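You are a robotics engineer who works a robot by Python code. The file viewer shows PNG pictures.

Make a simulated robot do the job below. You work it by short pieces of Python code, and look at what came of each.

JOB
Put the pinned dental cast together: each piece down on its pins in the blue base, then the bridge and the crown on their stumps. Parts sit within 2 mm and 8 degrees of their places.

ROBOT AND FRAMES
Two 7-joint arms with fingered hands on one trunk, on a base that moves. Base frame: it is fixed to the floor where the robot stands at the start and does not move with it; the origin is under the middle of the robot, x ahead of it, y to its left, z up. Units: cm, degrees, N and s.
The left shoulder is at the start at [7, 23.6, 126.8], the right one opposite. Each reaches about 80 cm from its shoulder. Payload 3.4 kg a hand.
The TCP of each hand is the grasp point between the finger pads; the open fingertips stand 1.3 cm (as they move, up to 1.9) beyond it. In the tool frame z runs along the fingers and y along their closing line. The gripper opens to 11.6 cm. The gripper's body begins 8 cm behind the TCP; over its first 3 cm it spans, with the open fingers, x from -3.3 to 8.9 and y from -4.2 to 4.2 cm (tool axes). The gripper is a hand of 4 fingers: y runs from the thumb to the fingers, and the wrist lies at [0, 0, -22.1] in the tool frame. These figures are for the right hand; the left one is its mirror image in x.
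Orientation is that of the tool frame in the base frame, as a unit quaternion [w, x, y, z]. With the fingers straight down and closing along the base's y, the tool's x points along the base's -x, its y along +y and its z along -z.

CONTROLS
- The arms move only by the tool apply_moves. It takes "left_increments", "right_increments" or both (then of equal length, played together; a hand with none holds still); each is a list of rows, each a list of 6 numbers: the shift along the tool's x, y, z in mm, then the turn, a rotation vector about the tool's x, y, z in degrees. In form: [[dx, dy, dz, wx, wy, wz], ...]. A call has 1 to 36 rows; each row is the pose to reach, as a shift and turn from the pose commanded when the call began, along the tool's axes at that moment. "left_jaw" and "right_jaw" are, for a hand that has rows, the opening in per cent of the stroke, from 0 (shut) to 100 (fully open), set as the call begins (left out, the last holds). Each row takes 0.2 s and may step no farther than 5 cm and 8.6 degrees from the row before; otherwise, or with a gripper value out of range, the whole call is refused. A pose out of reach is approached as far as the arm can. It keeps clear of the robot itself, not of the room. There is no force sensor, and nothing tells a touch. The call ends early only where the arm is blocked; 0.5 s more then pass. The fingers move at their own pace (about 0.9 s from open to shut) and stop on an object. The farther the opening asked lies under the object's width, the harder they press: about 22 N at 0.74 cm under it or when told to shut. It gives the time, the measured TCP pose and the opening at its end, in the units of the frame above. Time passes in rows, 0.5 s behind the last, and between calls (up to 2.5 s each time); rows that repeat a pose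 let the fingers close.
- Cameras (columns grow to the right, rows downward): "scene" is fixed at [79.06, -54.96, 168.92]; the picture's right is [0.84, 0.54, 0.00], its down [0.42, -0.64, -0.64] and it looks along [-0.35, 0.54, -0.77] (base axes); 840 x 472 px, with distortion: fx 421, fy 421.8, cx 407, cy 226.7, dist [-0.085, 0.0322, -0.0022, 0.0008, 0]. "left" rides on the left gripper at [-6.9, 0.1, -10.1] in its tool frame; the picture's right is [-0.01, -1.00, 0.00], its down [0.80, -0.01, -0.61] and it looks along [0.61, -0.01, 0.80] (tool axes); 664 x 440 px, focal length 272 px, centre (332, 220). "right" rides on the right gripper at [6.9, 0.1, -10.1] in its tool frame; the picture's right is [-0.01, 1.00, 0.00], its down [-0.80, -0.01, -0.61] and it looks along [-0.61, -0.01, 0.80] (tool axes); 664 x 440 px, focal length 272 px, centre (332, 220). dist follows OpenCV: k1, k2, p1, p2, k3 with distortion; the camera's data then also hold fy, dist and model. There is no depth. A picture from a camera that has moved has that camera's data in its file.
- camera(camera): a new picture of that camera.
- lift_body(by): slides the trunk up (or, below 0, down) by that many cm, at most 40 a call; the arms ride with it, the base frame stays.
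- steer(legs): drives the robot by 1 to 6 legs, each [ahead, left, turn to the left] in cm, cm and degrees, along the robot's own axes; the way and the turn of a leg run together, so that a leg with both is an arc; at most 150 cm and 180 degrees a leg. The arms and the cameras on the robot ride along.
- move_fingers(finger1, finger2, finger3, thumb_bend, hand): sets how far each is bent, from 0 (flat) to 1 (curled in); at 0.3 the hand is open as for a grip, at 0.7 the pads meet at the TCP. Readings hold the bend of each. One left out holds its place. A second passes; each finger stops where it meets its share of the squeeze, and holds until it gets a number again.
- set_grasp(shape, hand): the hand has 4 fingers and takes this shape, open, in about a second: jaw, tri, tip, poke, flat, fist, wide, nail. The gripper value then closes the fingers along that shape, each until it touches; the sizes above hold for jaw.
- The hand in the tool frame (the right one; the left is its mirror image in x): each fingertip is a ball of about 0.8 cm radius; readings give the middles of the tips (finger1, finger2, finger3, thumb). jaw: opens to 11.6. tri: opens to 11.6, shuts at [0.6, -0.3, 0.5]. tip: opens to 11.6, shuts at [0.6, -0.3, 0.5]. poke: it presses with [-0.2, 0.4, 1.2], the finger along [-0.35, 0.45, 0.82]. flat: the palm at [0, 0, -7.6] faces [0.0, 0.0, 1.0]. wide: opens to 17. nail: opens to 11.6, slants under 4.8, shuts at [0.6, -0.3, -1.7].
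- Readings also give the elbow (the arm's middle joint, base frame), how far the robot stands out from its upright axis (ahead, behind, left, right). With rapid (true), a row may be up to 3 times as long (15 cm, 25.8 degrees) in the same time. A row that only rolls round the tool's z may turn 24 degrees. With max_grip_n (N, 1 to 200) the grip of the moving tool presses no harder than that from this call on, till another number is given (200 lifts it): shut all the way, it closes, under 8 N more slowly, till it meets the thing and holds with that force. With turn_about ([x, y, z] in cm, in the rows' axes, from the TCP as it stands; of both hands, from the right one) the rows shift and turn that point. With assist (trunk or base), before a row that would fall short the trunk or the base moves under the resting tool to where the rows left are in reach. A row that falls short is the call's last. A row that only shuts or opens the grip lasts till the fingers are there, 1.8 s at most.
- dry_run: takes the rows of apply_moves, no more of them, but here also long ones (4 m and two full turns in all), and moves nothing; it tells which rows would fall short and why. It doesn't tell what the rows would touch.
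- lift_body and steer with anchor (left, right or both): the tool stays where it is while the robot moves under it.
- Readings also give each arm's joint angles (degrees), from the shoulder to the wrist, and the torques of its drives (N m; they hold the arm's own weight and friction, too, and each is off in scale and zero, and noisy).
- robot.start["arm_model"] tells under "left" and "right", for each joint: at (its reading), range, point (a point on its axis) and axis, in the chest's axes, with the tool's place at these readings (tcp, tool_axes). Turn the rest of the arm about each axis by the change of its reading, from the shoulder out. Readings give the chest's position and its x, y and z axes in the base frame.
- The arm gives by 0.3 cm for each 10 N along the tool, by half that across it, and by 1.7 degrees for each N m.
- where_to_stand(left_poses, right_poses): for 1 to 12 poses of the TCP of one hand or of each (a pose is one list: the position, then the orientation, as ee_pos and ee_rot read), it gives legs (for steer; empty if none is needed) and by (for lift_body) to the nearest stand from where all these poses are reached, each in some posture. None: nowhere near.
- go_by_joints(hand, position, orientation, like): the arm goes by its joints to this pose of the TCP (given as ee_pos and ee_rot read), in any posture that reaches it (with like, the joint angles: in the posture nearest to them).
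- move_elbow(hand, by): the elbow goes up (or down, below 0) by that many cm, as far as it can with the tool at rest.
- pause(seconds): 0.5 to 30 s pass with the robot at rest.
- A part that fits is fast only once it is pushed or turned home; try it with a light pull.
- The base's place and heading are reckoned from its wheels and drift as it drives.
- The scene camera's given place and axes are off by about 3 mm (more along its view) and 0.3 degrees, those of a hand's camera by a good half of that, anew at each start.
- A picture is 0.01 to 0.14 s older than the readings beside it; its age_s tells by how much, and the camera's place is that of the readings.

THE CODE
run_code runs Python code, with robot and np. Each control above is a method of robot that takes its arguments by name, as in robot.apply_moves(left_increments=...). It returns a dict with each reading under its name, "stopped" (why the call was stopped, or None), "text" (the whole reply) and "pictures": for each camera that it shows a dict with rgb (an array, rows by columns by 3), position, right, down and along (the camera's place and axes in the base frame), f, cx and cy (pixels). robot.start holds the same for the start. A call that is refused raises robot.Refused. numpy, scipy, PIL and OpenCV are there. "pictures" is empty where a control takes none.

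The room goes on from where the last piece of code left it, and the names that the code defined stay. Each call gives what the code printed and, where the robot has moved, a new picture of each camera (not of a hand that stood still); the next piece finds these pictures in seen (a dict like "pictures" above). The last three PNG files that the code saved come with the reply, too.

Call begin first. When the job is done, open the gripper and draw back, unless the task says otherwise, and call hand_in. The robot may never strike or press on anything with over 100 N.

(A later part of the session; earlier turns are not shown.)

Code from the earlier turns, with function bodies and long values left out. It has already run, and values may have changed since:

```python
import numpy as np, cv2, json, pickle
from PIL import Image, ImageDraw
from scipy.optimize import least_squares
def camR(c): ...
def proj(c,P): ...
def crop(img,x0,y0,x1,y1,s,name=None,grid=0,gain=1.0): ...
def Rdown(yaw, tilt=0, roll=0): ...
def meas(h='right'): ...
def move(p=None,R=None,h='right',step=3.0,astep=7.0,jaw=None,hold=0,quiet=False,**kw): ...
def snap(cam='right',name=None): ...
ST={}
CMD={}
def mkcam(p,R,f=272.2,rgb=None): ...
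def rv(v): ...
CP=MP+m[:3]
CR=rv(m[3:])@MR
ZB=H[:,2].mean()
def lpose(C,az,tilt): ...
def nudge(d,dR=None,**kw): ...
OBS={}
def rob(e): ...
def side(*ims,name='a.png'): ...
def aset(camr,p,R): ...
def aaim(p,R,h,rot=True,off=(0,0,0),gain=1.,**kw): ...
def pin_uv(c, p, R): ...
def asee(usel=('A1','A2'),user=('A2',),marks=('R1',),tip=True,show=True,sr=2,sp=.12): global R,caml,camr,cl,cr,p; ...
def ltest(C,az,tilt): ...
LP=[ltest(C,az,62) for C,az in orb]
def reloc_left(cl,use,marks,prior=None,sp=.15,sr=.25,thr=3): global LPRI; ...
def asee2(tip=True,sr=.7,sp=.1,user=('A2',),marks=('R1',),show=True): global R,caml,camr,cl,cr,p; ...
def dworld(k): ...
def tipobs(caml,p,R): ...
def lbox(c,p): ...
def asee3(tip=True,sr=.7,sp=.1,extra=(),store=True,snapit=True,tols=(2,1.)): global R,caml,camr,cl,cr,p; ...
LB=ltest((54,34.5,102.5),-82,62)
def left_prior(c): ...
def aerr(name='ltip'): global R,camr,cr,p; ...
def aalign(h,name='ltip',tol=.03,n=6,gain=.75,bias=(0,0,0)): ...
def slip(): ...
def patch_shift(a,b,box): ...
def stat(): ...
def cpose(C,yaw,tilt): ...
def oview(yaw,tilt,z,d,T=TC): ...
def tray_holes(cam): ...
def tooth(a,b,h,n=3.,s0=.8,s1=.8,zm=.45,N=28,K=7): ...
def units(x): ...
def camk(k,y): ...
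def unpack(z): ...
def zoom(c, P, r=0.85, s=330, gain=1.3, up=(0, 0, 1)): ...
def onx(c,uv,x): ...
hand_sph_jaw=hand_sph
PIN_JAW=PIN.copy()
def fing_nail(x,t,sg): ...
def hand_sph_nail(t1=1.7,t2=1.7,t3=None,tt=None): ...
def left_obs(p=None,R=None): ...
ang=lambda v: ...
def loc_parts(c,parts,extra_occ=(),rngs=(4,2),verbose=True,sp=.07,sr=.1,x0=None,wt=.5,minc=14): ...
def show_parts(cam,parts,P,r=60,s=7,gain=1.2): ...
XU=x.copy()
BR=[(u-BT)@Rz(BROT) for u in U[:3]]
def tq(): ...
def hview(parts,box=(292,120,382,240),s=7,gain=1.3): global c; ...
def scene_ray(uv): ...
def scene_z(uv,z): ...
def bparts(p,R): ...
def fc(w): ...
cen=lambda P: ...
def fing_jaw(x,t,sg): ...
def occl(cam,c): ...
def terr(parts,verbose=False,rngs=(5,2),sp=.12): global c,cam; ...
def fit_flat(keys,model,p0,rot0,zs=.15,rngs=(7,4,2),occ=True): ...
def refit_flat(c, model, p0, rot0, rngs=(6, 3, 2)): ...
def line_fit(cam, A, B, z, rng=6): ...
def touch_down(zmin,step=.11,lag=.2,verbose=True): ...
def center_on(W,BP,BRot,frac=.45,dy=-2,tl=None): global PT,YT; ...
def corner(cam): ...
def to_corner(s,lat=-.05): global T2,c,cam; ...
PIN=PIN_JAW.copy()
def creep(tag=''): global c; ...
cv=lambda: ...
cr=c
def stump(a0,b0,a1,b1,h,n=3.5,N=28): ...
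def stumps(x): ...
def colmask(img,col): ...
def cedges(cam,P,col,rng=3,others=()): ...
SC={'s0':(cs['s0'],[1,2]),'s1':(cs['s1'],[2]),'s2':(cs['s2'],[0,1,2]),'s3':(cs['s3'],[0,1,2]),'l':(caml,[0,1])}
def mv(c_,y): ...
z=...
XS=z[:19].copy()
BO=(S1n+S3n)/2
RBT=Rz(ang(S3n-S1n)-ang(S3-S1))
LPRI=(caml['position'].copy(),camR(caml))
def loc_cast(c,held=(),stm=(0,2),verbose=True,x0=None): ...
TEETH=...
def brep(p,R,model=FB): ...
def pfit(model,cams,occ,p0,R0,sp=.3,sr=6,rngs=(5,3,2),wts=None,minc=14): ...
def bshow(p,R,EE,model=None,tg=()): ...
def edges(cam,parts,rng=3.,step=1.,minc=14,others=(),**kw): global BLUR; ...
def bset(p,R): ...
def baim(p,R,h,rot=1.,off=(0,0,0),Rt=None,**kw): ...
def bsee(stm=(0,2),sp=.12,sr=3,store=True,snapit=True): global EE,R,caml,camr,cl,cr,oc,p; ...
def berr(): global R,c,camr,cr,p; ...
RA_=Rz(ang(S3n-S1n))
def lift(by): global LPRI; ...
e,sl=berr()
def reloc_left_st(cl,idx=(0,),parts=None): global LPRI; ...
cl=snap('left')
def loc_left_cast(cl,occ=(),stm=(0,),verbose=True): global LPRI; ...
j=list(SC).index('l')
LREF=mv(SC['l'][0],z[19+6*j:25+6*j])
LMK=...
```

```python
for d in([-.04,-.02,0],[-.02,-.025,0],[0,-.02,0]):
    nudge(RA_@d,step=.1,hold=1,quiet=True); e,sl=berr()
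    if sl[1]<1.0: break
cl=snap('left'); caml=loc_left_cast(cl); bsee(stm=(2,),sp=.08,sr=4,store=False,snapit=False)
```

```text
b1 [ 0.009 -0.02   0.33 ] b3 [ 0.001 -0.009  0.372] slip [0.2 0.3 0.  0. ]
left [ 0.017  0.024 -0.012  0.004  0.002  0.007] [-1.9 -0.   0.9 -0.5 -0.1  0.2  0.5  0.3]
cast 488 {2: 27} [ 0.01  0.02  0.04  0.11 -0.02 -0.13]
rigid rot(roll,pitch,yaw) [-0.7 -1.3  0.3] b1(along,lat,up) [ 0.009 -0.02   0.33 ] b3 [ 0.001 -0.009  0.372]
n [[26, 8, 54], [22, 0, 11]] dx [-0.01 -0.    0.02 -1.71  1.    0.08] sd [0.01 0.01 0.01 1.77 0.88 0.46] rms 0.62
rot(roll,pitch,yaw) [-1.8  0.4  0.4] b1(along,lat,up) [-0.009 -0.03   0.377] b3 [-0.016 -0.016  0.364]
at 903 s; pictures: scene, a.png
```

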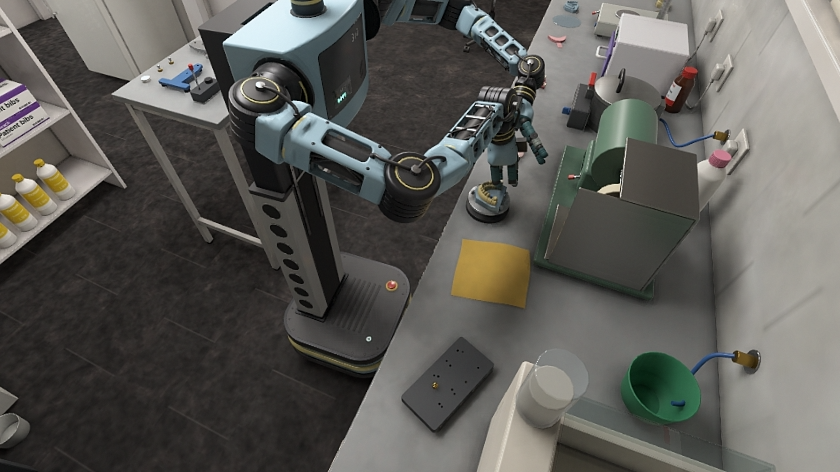

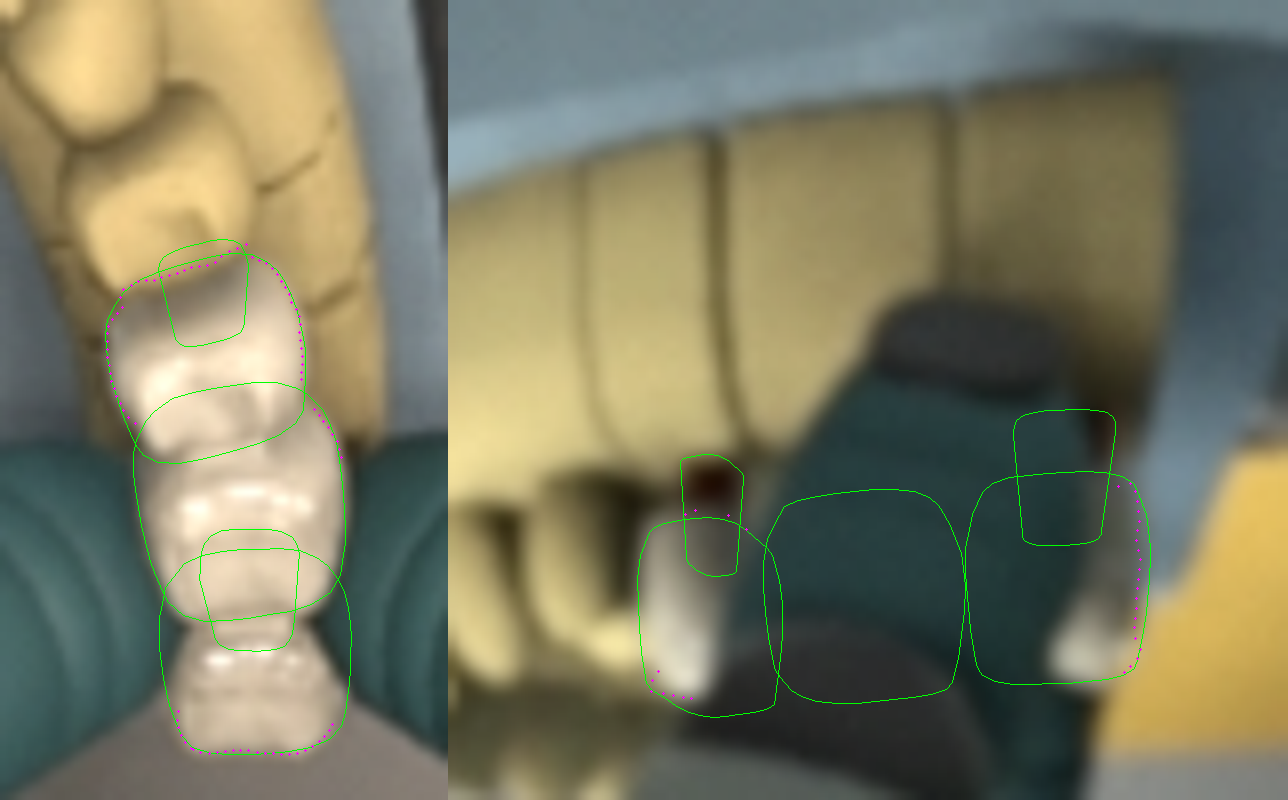

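```python
for dz in(-.15,-.13,-.1):
    lift(dz); e,sl=berr()
    if np.abs(sl).max()>2.5: break
cl=snap('left'); caml=loc_left_cast(cl); bsee(stm=(2,),sp=.08,sr=4,store=False,snapit=False)
side(crop(cr['rgb'],300,105,355,195,8,grid=5,gain=1.1),crop(cl['rgb'],310,48,385,110,11,grid=5,gain=1.5),name='b.png')
```

```text
lift -0.15 chest dz -0.16 t 903.8 None
b1 [ 0.    -0.002  0.229] b3 [-0.007  0.008  0.272] slip [0.1 0.7 0.  0. ]
lift -0.13 chest dz -0.27 t 904.8 None
b1 [-0.004 -0.047  0.117] b3 [-0.011 -0.035  0.159] slip [0.6 1.1 0.  0. ]
lift -0.1 chest dz 0.0 t 905.8 None
b1 [ 0.01  -0.007  0.063] b3 [0.003 0.005 0.104] slip [ 0.6  1.3 -0.   0.1]
left [ 0.003 -0.035 -0.011  0.003 -0.002  0.003] [-0.8 -0.6  1.3 -0.3 -1.7  1.2  1.3 -0.1]
cast 479 {2: 27} [ 0.04  0.04  0.08  0.1  -0.02 -0.13]
rigid rot(roll,pitch,yaw) [-0.8 -1.2  0.4] b1(along,lat,up) [ 0.01  -0.007  0.063] b3 [0.003 0.005 0.104]
n [[26, 11, 40], [22, 0, 13]] dx [-0.04 -0.04  0.02 -0.51 -1.68 -0.05] sd [0.01 0.01 0.01 1.77 0.83 0.45] rms 0.57
rot(roll,pitch,yaw) [-1.9 -2.5  0.3] b1(along,lat,up) [-0.037 -0.035  0.058] b3 [-0.045 -0.023  0.142]
at 906 s; pictures: scene, left, a.png, b.png
```

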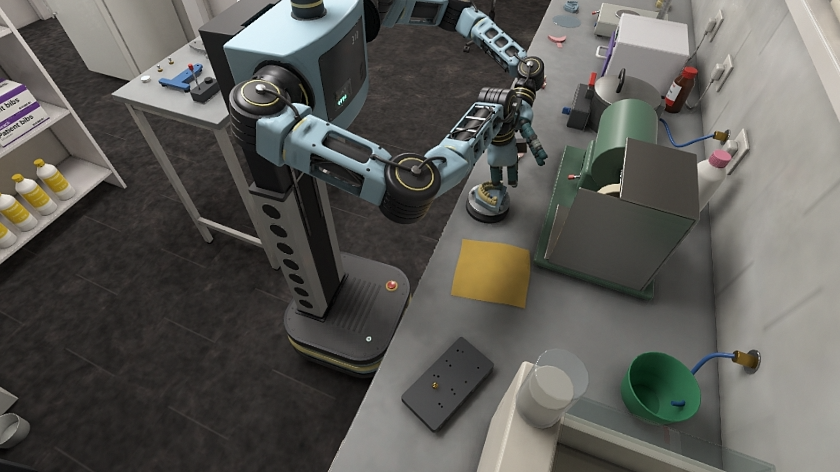

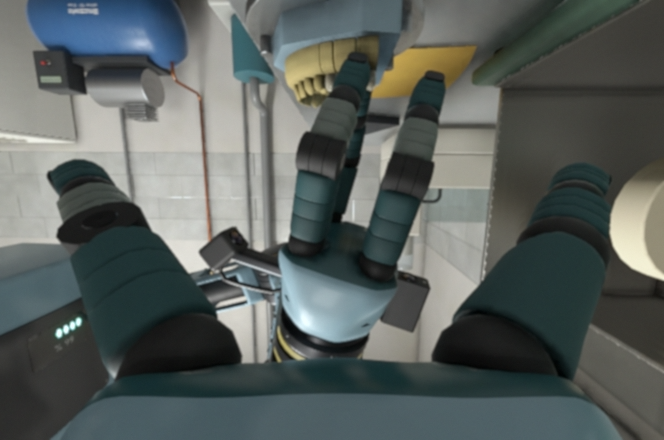

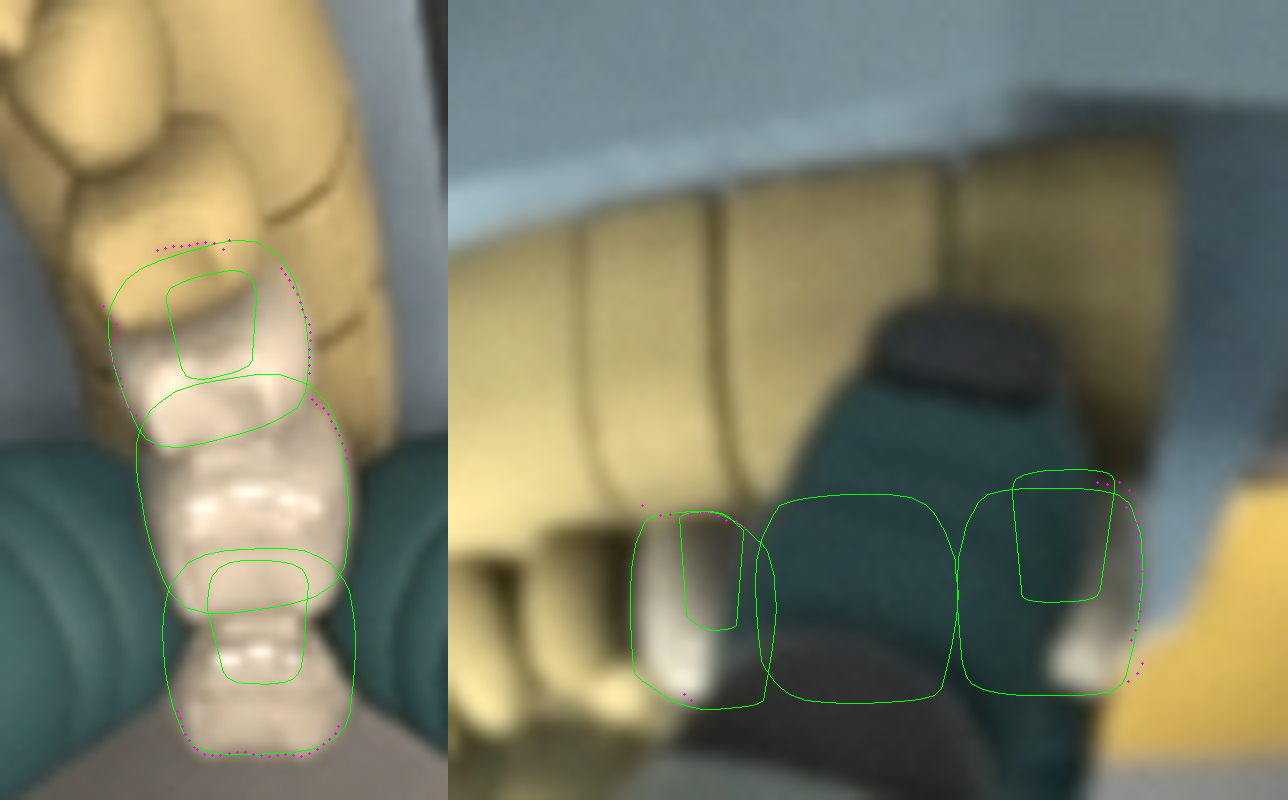

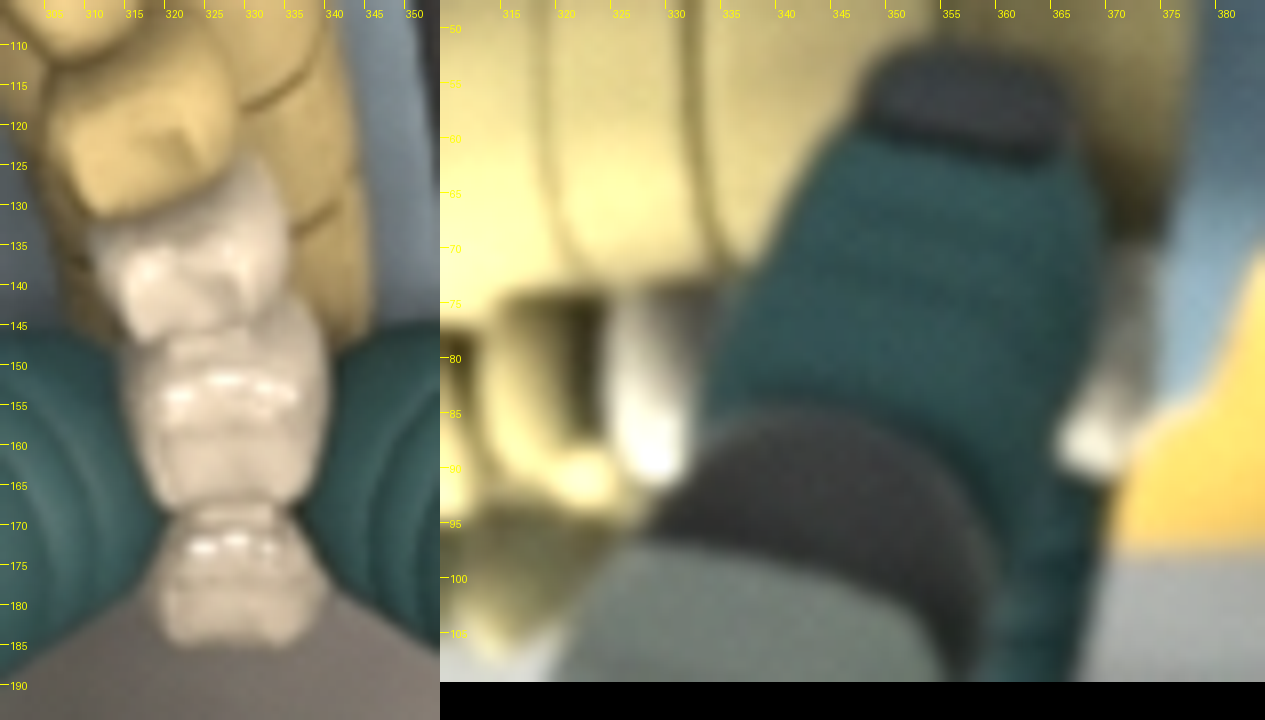

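```python
import inspect
berr(); print(tq())
lift(-.1); berr(); print(tq())
bsee(stm=(2,),store=False)
```

```text
b1 [ 0.01  -0.007  0.065] b3 [0.002 0.006 0.106] slip [ 0.6  1.3 -0.   0.1]
[11.75 -2.16  5.83  1.71 -0.1   0.23  0.  ]
lift -0.1 chest dz 0.0 t 906.8 None
b1 [-0.036 -0.046 -0.01 ] b3 [-0.044 -0.034  0.031] slip [1.4 2.3 0.2 0.5]
[10.74 -1.42  5.17  1.76  0.22  0.04 -0.03]
cast 478 {2: 26} [ 0.03 -0.01  0.08  0.1  -0.02 -0.13]
rigid rot(roll,pitch,yaw) [-0.7 -1.2  0.3] b1(along,lat,up) [-0.036 -0.045 -0.012] b3 [-0.043 -0.034  0.029]
n [[25, 8, 42], [20, 0, 12]] dx [-0.   -0.    0.03 -0.95  0.19 -0.4 ] sd [0.01 0.01 0.01 1.64 0.76 0.44] rms 0.49
rot(roll,pitch,yaw) [-1.5 -0.6 -0.1] b1(along,lat,up) [-0.044 -0.045  0.029] b3 [-0.051 -0.046  0.05 ]
at 907 s; pictures: scene, a.png
```

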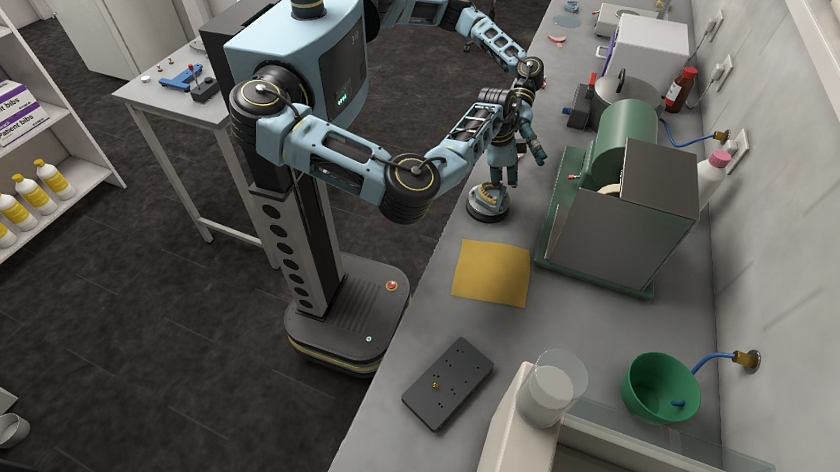

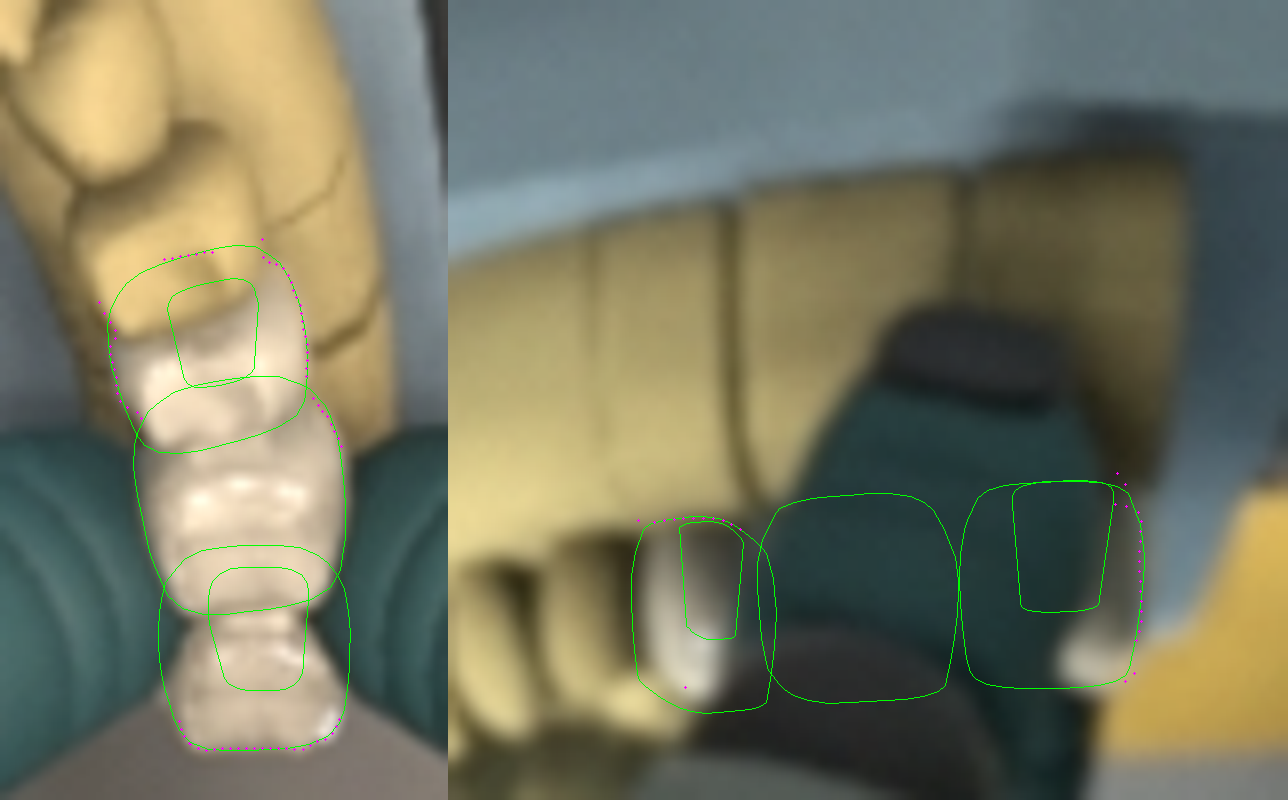

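```python
move(jaw=17,hold=6)
cr=snap('right'); cl=snap('left')
print(ST['right_grip_width'],cr['right_tips'])
side(crop(cr['rgb'],(282,90,382,210),7) if False else Image.fromarray(cr['rgb'][90:210,282:382]).resize((700,840),Image.BICUBIC),Image.fromarray(cl['rgb'][150:270,270:380]).resize((770,840),Image.BICUBIC),name='a.png')
```

```text
right t 909.0 at [58.83 19.81 97.65] err [-0.24 -0.01 -0.04] rot err [-0.04  0.11  0.18] w 1.99
1.99 [[ 1.98  1.81  0.57]
 [-1.95  1.81  0.5 ]
 [-1.91 -1.83  0.59]
 [ 1.89 -1.7   0.34]]
at 909 s; pictures: scene, right, a.png
```

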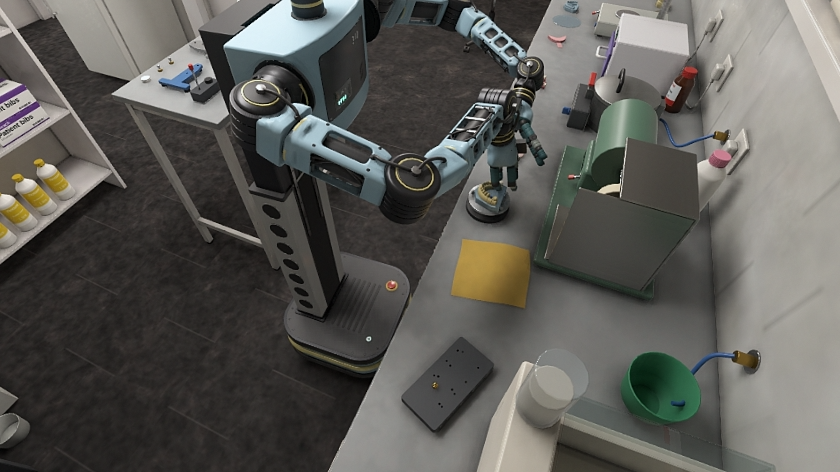

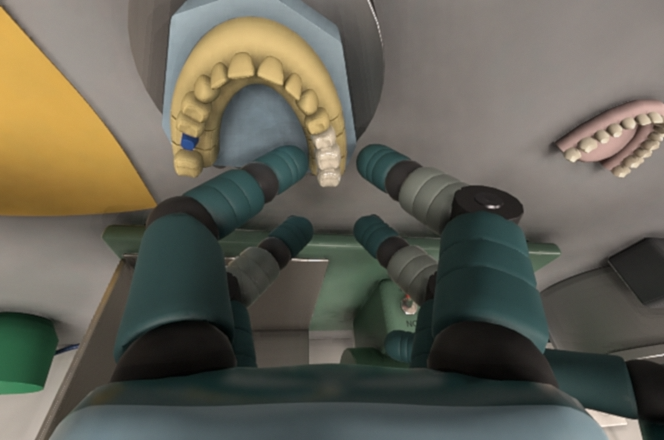

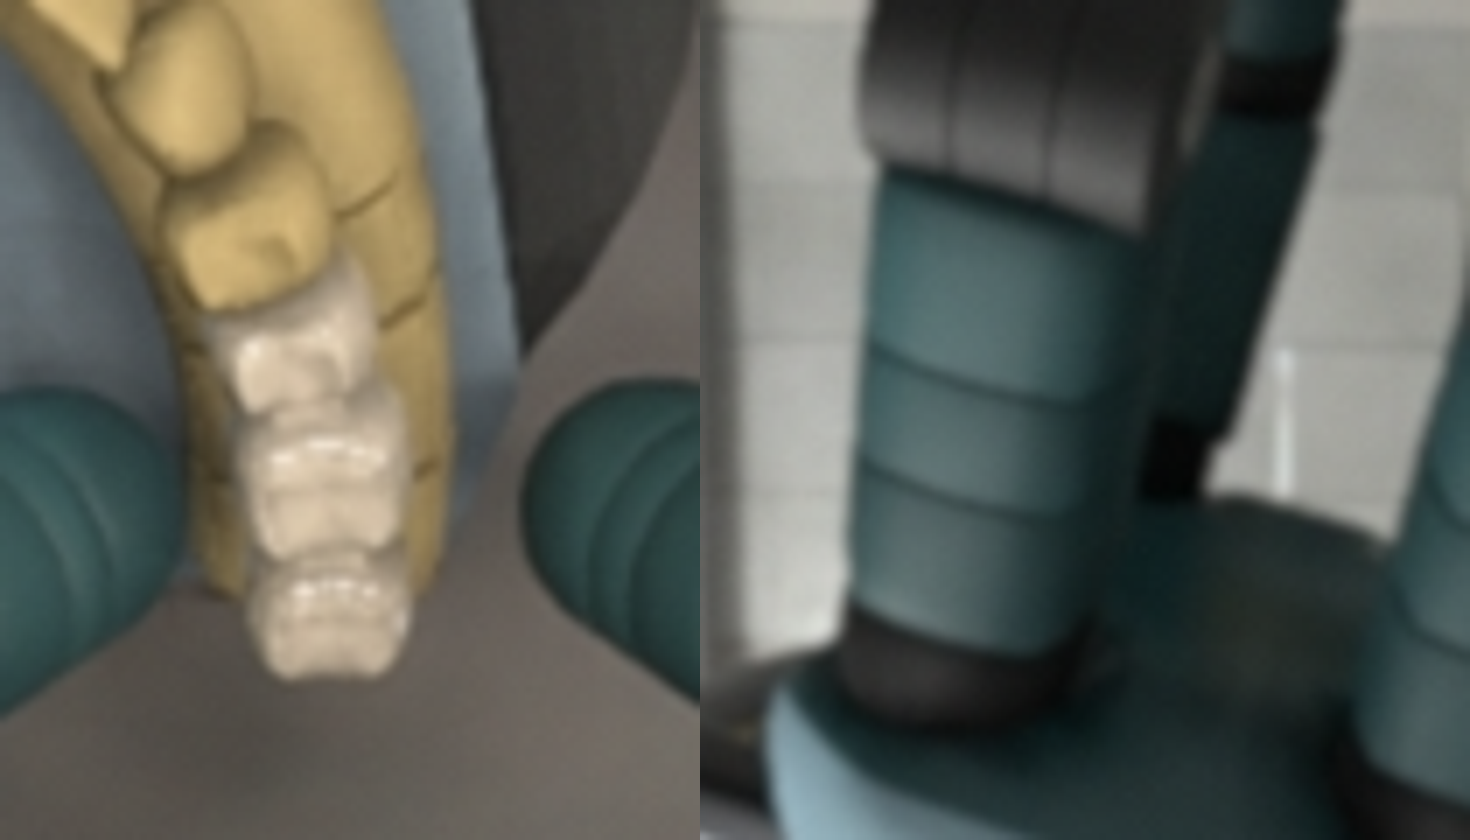

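```python
nudge([0,0,3.],step=.5,hold=3)
cr=snap('right'); cl=snap('left')
camr=loc_cast(cr,[],(2,)); 
try: caml=loc_left_cast(cl)
except Exception as e: print(e); caml=mkcam(*LPRI,272.2,cl['rgb'])
oc=[(P-P.mean(0))*.96+P.mean(0) for P in occl(camr,cr)]
p,R,EE=pfit(BR,[camr,caml],[oc+TEETH[:1],oc+TEETH[:1]],BO.copy(),RBT.copy(),.12,3,rngs=(3.5,2)); brep(p,R)
bshow(p,R,EE,tg=[])
ul=proj(caml,BO)[0].astype(int)
Image.fromarray(cl['rgb'][max(0,ul[1]-70):ul[1]+60,ul[0]-100:ul[0]+80]).resize((180*7,130*7),Image.BICUBIC).rotate(180).save('b.png')
```

```text
right t 910.8 at [ 58.98  19.82 100.55] err [-0.09  0.   -0.14] rot err [-0.04  0.11  0.18] w 1.99
cast 440 {2: 28} [ 0.03  0.01  0.11  0.08 -0.02 -0.1 ]
left [-0.075  0.012  0.003 -0.008  0.02  -0.013] [-0.7 -0.3  1.9  0.6 -0.9 -1.6  0.2  1.2]
n [[40, 31, 20], [48, 35, 19]] dx [-0.01 -0.02 -0.01 -0.18 -0.44  0.19] sd [0.01 0.01 0.01 0.76 0.49 0.38] rms 0.6
rot(roll,pitch,yaw) [-0.3 -0.3  0.2] b1(along,lat,up) [-0.013 -0.023 -0.015] b3 [-0.02  -0.017 -0.004]
at 911 s; pictures: scene, right, a.png, b.png
```

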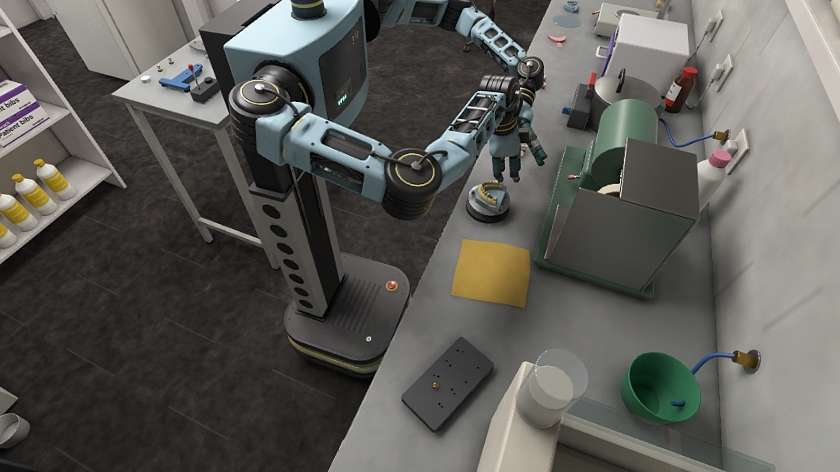

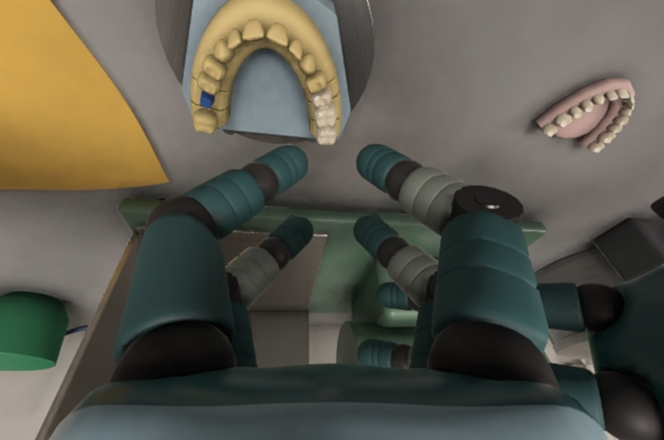

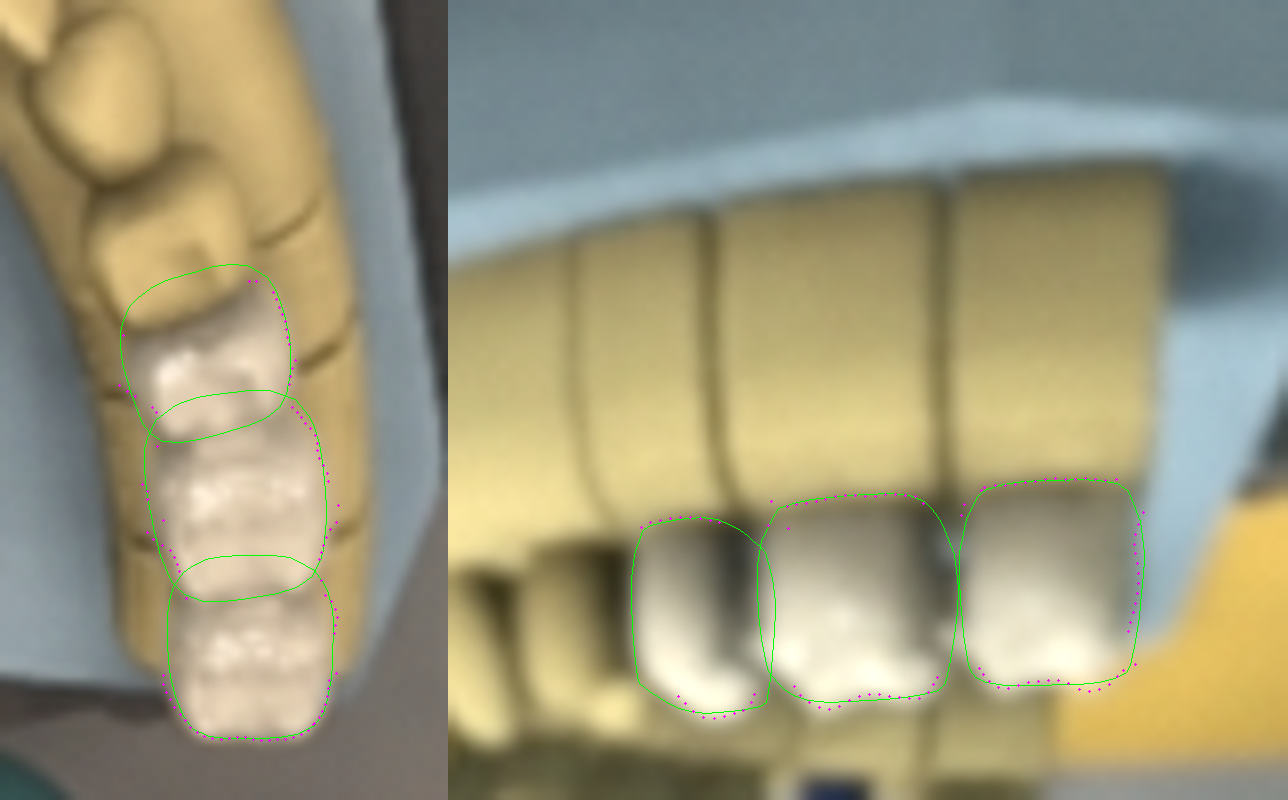

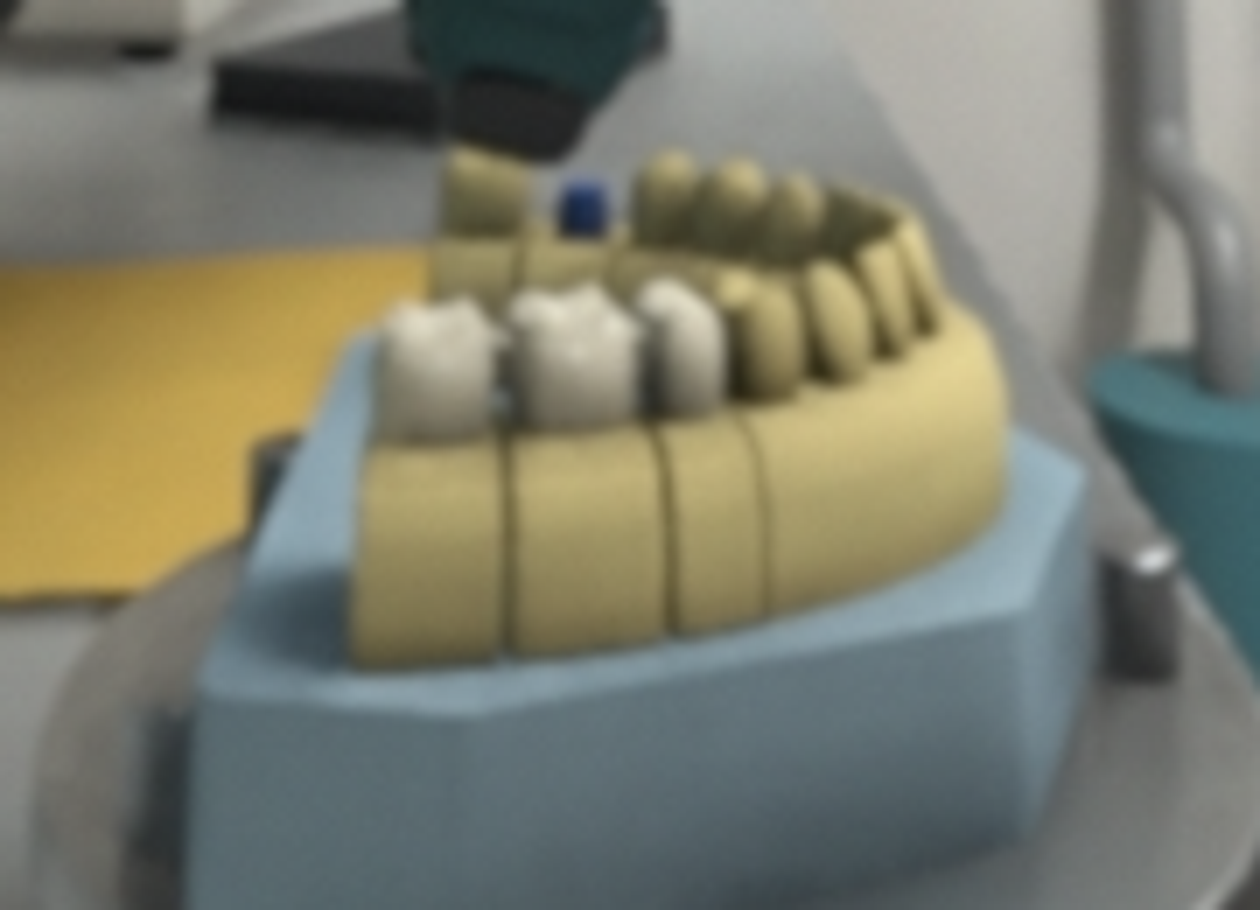

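```python
OBS['bridge']=[P@RBT.T+BO for P in BR] if isinstance(OBS,dict) else None
print(type(OBS),{k:(type(v).__name__, len(v)) for k,v in OBS.items()})
print('XU',np.round(XU,3)); print('XS',np.round(XS,3))
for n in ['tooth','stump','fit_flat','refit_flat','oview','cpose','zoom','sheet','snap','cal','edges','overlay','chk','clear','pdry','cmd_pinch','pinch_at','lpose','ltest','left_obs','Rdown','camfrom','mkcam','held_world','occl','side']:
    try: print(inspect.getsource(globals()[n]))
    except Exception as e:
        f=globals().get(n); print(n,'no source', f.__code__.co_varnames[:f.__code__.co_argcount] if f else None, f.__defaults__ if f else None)
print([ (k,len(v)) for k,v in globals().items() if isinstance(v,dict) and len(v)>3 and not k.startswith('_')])
print(ST['left_tips'] if 'left_tips' in ST else ST.keys())
```

```text
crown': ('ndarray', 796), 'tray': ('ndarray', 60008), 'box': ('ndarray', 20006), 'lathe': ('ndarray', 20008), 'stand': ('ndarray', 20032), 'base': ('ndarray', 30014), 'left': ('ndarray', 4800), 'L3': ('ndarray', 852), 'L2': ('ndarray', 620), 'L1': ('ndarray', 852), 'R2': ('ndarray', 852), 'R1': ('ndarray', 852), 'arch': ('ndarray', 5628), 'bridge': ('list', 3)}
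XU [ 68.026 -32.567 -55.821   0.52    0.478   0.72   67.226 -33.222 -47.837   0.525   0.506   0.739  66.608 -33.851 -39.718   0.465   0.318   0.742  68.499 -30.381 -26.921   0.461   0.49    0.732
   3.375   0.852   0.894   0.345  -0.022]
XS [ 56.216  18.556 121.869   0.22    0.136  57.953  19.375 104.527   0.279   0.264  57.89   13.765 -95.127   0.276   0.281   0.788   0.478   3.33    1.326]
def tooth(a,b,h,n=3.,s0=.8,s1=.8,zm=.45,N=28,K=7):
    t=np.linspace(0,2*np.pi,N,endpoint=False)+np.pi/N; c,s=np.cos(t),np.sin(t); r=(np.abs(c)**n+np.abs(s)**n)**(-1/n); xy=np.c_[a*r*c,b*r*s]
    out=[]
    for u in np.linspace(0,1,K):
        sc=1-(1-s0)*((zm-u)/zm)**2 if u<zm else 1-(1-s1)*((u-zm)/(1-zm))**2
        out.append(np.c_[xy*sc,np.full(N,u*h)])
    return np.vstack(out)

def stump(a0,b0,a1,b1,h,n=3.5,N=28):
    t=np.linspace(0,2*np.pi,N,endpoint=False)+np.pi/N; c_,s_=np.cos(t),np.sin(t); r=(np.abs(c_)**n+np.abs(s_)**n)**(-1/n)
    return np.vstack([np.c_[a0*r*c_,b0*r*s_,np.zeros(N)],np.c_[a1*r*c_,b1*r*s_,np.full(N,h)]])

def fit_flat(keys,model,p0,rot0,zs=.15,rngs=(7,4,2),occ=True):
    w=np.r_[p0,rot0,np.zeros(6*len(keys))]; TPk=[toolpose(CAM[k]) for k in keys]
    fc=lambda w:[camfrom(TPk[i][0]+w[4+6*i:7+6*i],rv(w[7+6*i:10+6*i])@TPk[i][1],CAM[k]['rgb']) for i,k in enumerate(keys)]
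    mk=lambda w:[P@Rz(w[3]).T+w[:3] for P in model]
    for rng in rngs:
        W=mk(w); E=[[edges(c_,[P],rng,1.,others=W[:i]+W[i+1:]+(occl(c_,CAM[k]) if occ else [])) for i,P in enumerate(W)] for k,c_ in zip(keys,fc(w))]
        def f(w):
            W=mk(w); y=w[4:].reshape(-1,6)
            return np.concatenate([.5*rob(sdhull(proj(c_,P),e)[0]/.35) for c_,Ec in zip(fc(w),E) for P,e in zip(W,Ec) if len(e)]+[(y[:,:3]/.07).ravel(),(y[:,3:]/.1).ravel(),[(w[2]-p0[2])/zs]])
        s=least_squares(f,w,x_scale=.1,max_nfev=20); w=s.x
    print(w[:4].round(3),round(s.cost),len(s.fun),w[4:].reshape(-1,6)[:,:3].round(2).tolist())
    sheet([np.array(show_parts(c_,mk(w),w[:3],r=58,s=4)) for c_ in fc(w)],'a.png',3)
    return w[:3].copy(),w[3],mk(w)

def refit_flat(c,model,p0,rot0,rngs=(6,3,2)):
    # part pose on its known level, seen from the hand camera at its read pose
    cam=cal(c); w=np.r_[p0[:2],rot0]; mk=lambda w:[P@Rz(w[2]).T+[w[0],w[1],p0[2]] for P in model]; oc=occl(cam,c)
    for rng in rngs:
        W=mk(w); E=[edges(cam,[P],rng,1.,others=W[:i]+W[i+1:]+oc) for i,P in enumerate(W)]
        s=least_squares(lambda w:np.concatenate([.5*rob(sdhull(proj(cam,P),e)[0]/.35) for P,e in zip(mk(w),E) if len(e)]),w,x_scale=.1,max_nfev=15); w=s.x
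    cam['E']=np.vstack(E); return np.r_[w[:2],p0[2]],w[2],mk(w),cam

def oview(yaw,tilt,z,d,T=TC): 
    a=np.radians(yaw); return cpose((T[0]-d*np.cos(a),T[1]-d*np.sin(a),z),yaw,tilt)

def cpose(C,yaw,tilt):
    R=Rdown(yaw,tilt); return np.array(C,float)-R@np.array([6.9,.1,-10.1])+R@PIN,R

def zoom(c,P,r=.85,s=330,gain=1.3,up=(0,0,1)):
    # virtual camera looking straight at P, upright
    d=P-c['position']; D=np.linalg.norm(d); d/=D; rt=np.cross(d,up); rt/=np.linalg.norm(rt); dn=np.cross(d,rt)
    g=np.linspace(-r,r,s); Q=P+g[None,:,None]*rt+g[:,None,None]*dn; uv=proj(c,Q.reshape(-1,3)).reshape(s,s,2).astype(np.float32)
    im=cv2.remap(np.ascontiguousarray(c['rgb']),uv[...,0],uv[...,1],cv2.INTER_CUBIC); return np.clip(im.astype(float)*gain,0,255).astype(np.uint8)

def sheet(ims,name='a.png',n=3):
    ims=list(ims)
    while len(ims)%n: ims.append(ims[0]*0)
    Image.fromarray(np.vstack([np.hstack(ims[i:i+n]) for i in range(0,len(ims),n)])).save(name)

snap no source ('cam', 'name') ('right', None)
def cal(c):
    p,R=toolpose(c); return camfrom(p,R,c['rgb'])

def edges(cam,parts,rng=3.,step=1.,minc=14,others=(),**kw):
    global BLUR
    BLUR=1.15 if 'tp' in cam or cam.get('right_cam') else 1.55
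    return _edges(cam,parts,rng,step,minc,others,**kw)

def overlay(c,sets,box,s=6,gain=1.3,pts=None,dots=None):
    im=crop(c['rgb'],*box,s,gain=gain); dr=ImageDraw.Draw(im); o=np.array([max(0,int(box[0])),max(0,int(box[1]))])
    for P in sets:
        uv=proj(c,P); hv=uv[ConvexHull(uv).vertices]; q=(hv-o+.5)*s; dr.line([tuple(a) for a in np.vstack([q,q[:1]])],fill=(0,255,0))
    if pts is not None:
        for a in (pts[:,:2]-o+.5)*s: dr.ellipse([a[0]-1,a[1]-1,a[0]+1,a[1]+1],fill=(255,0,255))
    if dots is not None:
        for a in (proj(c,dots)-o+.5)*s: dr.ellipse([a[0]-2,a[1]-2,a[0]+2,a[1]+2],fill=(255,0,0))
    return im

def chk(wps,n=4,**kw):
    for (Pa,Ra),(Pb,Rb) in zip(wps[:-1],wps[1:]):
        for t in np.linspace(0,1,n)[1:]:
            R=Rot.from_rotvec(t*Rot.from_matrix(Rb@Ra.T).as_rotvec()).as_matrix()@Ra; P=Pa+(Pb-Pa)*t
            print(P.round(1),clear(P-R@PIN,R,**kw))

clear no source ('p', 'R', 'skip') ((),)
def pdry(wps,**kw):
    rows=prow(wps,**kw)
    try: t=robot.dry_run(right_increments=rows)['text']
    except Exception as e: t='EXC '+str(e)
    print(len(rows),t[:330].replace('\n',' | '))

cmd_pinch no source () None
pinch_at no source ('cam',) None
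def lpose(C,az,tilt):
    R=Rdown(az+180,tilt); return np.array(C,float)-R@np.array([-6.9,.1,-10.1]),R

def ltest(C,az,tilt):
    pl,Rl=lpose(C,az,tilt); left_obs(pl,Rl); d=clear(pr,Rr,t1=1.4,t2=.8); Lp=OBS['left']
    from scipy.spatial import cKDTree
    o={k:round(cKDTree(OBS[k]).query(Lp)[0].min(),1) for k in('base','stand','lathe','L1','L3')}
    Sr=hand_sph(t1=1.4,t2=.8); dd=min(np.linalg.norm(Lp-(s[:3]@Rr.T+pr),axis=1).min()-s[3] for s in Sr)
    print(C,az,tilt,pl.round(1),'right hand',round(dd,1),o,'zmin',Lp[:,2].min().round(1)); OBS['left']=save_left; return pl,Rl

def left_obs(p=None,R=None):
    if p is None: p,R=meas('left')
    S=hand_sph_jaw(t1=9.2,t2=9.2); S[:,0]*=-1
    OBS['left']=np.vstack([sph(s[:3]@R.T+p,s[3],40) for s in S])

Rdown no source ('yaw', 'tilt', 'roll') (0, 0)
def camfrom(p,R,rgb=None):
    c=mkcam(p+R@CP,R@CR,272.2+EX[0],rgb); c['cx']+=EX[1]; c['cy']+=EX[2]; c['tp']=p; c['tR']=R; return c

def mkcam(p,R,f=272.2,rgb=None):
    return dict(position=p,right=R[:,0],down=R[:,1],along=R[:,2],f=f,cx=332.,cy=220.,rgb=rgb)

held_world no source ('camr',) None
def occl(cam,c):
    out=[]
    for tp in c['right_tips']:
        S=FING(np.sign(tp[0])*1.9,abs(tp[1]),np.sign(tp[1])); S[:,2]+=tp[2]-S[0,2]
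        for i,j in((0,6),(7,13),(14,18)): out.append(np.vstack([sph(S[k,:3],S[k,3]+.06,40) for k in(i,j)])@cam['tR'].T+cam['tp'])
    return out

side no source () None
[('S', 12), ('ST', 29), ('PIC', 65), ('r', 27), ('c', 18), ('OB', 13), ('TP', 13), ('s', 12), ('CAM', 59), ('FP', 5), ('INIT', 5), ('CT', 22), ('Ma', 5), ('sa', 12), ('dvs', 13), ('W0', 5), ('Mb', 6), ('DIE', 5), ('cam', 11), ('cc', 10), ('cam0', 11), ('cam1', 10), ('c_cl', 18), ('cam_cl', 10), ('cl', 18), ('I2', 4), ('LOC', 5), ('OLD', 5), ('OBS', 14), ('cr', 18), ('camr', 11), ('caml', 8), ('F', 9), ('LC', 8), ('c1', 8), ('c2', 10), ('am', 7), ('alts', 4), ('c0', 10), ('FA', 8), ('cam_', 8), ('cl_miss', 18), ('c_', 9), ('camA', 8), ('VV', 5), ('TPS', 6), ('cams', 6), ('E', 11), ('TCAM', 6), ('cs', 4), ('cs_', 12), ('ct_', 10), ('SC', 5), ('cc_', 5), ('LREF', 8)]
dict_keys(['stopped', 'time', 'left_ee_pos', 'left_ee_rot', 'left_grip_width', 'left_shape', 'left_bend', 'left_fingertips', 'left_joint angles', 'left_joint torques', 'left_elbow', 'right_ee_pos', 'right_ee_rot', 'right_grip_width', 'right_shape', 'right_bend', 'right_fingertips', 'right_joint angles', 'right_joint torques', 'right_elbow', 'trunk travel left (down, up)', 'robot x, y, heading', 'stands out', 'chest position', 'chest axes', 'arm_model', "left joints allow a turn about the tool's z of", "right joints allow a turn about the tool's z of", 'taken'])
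at 911 s; pictures: none, as the robot has not moved
```

```python
OBS['bridge']=np.vstack([P@RBT.T+BO for P in BR])
print(ST['left_bend'],ST['left_fingertips'],ST['right_bend'],ST['right_shape'])
print(meas('left')[0],CMD['left'][0]); 
print([(np.round(a[0],1)) for a in LP]); print(LB[0])
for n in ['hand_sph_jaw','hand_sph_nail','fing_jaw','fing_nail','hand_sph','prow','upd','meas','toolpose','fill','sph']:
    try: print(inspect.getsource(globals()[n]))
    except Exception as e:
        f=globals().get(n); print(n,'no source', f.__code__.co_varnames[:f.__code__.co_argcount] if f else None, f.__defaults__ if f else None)
print(hand_sph_jaw(t1=9.2,t2=9.2).round(1)[::3]); print(PIN,PIN_JAW)
print(Rdown(0,20).round(2)); print(CP,CR.round(3))
```

```text
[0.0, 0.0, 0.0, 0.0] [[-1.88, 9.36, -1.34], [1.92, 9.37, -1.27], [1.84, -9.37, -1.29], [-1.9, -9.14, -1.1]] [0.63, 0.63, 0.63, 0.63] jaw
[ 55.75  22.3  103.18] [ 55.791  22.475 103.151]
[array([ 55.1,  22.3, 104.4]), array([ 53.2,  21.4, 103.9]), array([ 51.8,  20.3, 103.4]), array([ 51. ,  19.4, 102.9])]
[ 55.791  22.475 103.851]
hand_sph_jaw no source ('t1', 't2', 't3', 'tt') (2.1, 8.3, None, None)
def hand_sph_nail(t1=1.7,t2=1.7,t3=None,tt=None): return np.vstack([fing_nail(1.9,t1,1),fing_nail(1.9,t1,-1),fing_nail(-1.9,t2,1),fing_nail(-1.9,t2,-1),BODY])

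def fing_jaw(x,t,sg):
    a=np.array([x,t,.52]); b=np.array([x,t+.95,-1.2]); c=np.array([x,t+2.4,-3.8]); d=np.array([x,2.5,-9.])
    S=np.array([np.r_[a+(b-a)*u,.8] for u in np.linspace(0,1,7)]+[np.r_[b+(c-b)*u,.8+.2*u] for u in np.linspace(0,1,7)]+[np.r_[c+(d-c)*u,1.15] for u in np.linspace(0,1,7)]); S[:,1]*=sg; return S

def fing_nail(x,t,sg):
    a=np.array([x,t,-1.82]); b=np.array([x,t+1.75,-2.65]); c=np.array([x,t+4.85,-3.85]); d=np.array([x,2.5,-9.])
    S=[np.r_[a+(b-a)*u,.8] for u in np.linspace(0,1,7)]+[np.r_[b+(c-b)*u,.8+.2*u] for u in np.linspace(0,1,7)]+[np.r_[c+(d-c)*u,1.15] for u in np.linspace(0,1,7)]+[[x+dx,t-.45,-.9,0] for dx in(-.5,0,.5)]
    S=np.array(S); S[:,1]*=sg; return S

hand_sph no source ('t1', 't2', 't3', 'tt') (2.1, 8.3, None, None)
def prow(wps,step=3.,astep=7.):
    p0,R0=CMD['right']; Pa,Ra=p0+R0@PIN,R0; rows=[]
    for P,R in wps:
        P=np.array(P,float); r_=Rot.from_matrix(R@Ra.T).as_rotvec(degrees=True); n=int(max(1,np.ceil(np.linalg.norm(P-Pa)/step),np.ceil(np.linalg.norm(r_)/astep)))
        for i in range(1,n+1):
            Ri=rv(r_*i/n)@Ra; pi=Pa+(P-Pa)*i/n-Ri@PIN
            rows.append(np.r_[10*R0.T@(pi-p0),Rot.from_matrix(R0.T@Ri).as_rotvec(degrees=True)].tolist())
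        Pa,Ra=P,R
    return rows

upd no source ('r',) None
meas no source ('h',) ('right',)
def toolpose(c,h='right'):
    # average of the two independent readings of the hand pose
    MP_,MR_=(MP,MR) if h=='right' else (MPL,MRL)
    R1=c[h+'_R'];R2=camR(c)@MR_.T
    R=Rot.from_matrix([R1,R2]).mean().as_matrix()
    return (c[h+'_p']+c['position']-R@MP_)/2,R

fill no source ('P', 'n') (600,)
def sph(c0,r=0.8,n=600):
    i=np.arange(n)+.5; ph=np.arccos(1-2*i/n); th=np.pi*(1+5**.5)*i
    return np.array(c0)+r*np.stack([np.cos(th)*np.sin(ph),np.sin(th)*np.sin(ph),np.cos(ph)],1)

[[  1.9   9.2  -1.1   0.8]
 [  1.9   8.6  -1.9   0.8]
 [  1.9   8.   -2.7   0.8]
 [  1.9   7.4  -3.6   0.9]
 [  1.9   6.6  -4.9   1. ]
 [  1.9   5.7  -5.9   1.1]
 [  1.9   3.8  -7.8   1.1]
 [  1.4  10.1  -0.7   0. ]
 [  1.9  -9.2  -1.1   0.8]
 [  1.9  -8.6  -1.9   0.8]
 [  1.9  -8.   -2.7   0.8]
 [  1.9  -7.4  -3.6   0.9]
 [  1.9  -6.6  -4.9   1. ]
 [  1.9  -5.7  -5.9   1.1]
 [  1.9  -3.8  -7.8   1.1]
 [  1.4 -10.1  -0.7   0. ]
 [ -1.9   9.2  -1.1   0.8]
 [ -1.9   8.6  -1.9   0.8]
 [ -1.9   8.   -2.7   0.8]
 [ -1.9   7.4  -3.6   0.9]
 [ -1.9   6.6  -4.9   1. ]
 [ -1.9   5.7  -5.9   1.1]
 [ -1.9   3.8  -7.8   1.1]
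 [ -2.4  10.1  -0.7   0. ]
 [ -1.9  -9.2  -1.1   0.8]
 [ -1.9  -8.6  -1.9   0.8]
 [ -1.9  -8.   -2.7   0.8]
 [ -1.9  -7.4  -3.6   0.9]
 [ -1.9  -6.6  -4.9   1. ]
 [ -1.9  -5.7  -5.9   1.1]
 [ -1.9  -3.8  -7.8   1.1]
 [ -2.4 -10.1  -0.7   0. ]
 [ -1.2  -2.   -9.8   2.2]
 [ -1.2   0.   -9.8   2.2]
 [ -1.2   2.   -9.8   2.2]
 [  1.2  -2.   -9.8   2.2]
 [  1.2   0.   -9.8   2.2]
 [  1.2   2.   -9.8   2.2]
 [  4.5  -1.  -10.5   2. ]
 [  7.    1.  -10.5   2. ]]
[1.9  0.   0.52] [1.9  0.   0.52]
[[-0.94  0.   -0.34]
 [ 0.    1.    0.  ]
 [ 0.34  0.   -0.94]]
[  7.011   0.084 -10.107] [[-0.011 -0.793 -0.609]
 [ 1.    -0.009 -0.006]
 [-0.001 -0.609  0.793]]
at 911 s; pictures: none, as the robot has not moved
```

```python
LCUR=(CMD['left'][0].copy(),CMD['left'][1].copy())
nudge([1.5,-3,6],step=1.5,hold=1)
p1,R1_=lpose((52,38,110),-80,45); print(p1)
move(p1,R1_,h='left',step=1.5,astep=4)
p2,R2_=lpose((44,52,124),-75,30); print(p2)
move(p2,R2_,h='left',step=2.5,astep=5,hold=2)
left_obs()
print(ST['left_elbow'],ST['right_elbow'])
```

```text
right t 912.5 at [ 60.46  16.96 106.66] err [-0.11  0.14 -0.03] rot err [-0.04  0.11  0.18] w 1.99
[ 54.186  26.179 107.737]
left t 914.2 at [ 54.21  25.91 107.74] err [ 0.02 -0.27  0.  ] rot err [-0.09  0.05 -0.1 ] w 17.06
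[ 46.95   41.376 118.703]
left t 916.6 at [ 46.91  41.31 118.69] err [-0.04 -0.07 -0.01] rot err [-0.35  0.12 -0.24] w 17.06
[14.73, 53.97, 128.17] [53.1, -16.22, 122.79]
at 917 s; pictures: scene, right, left
```

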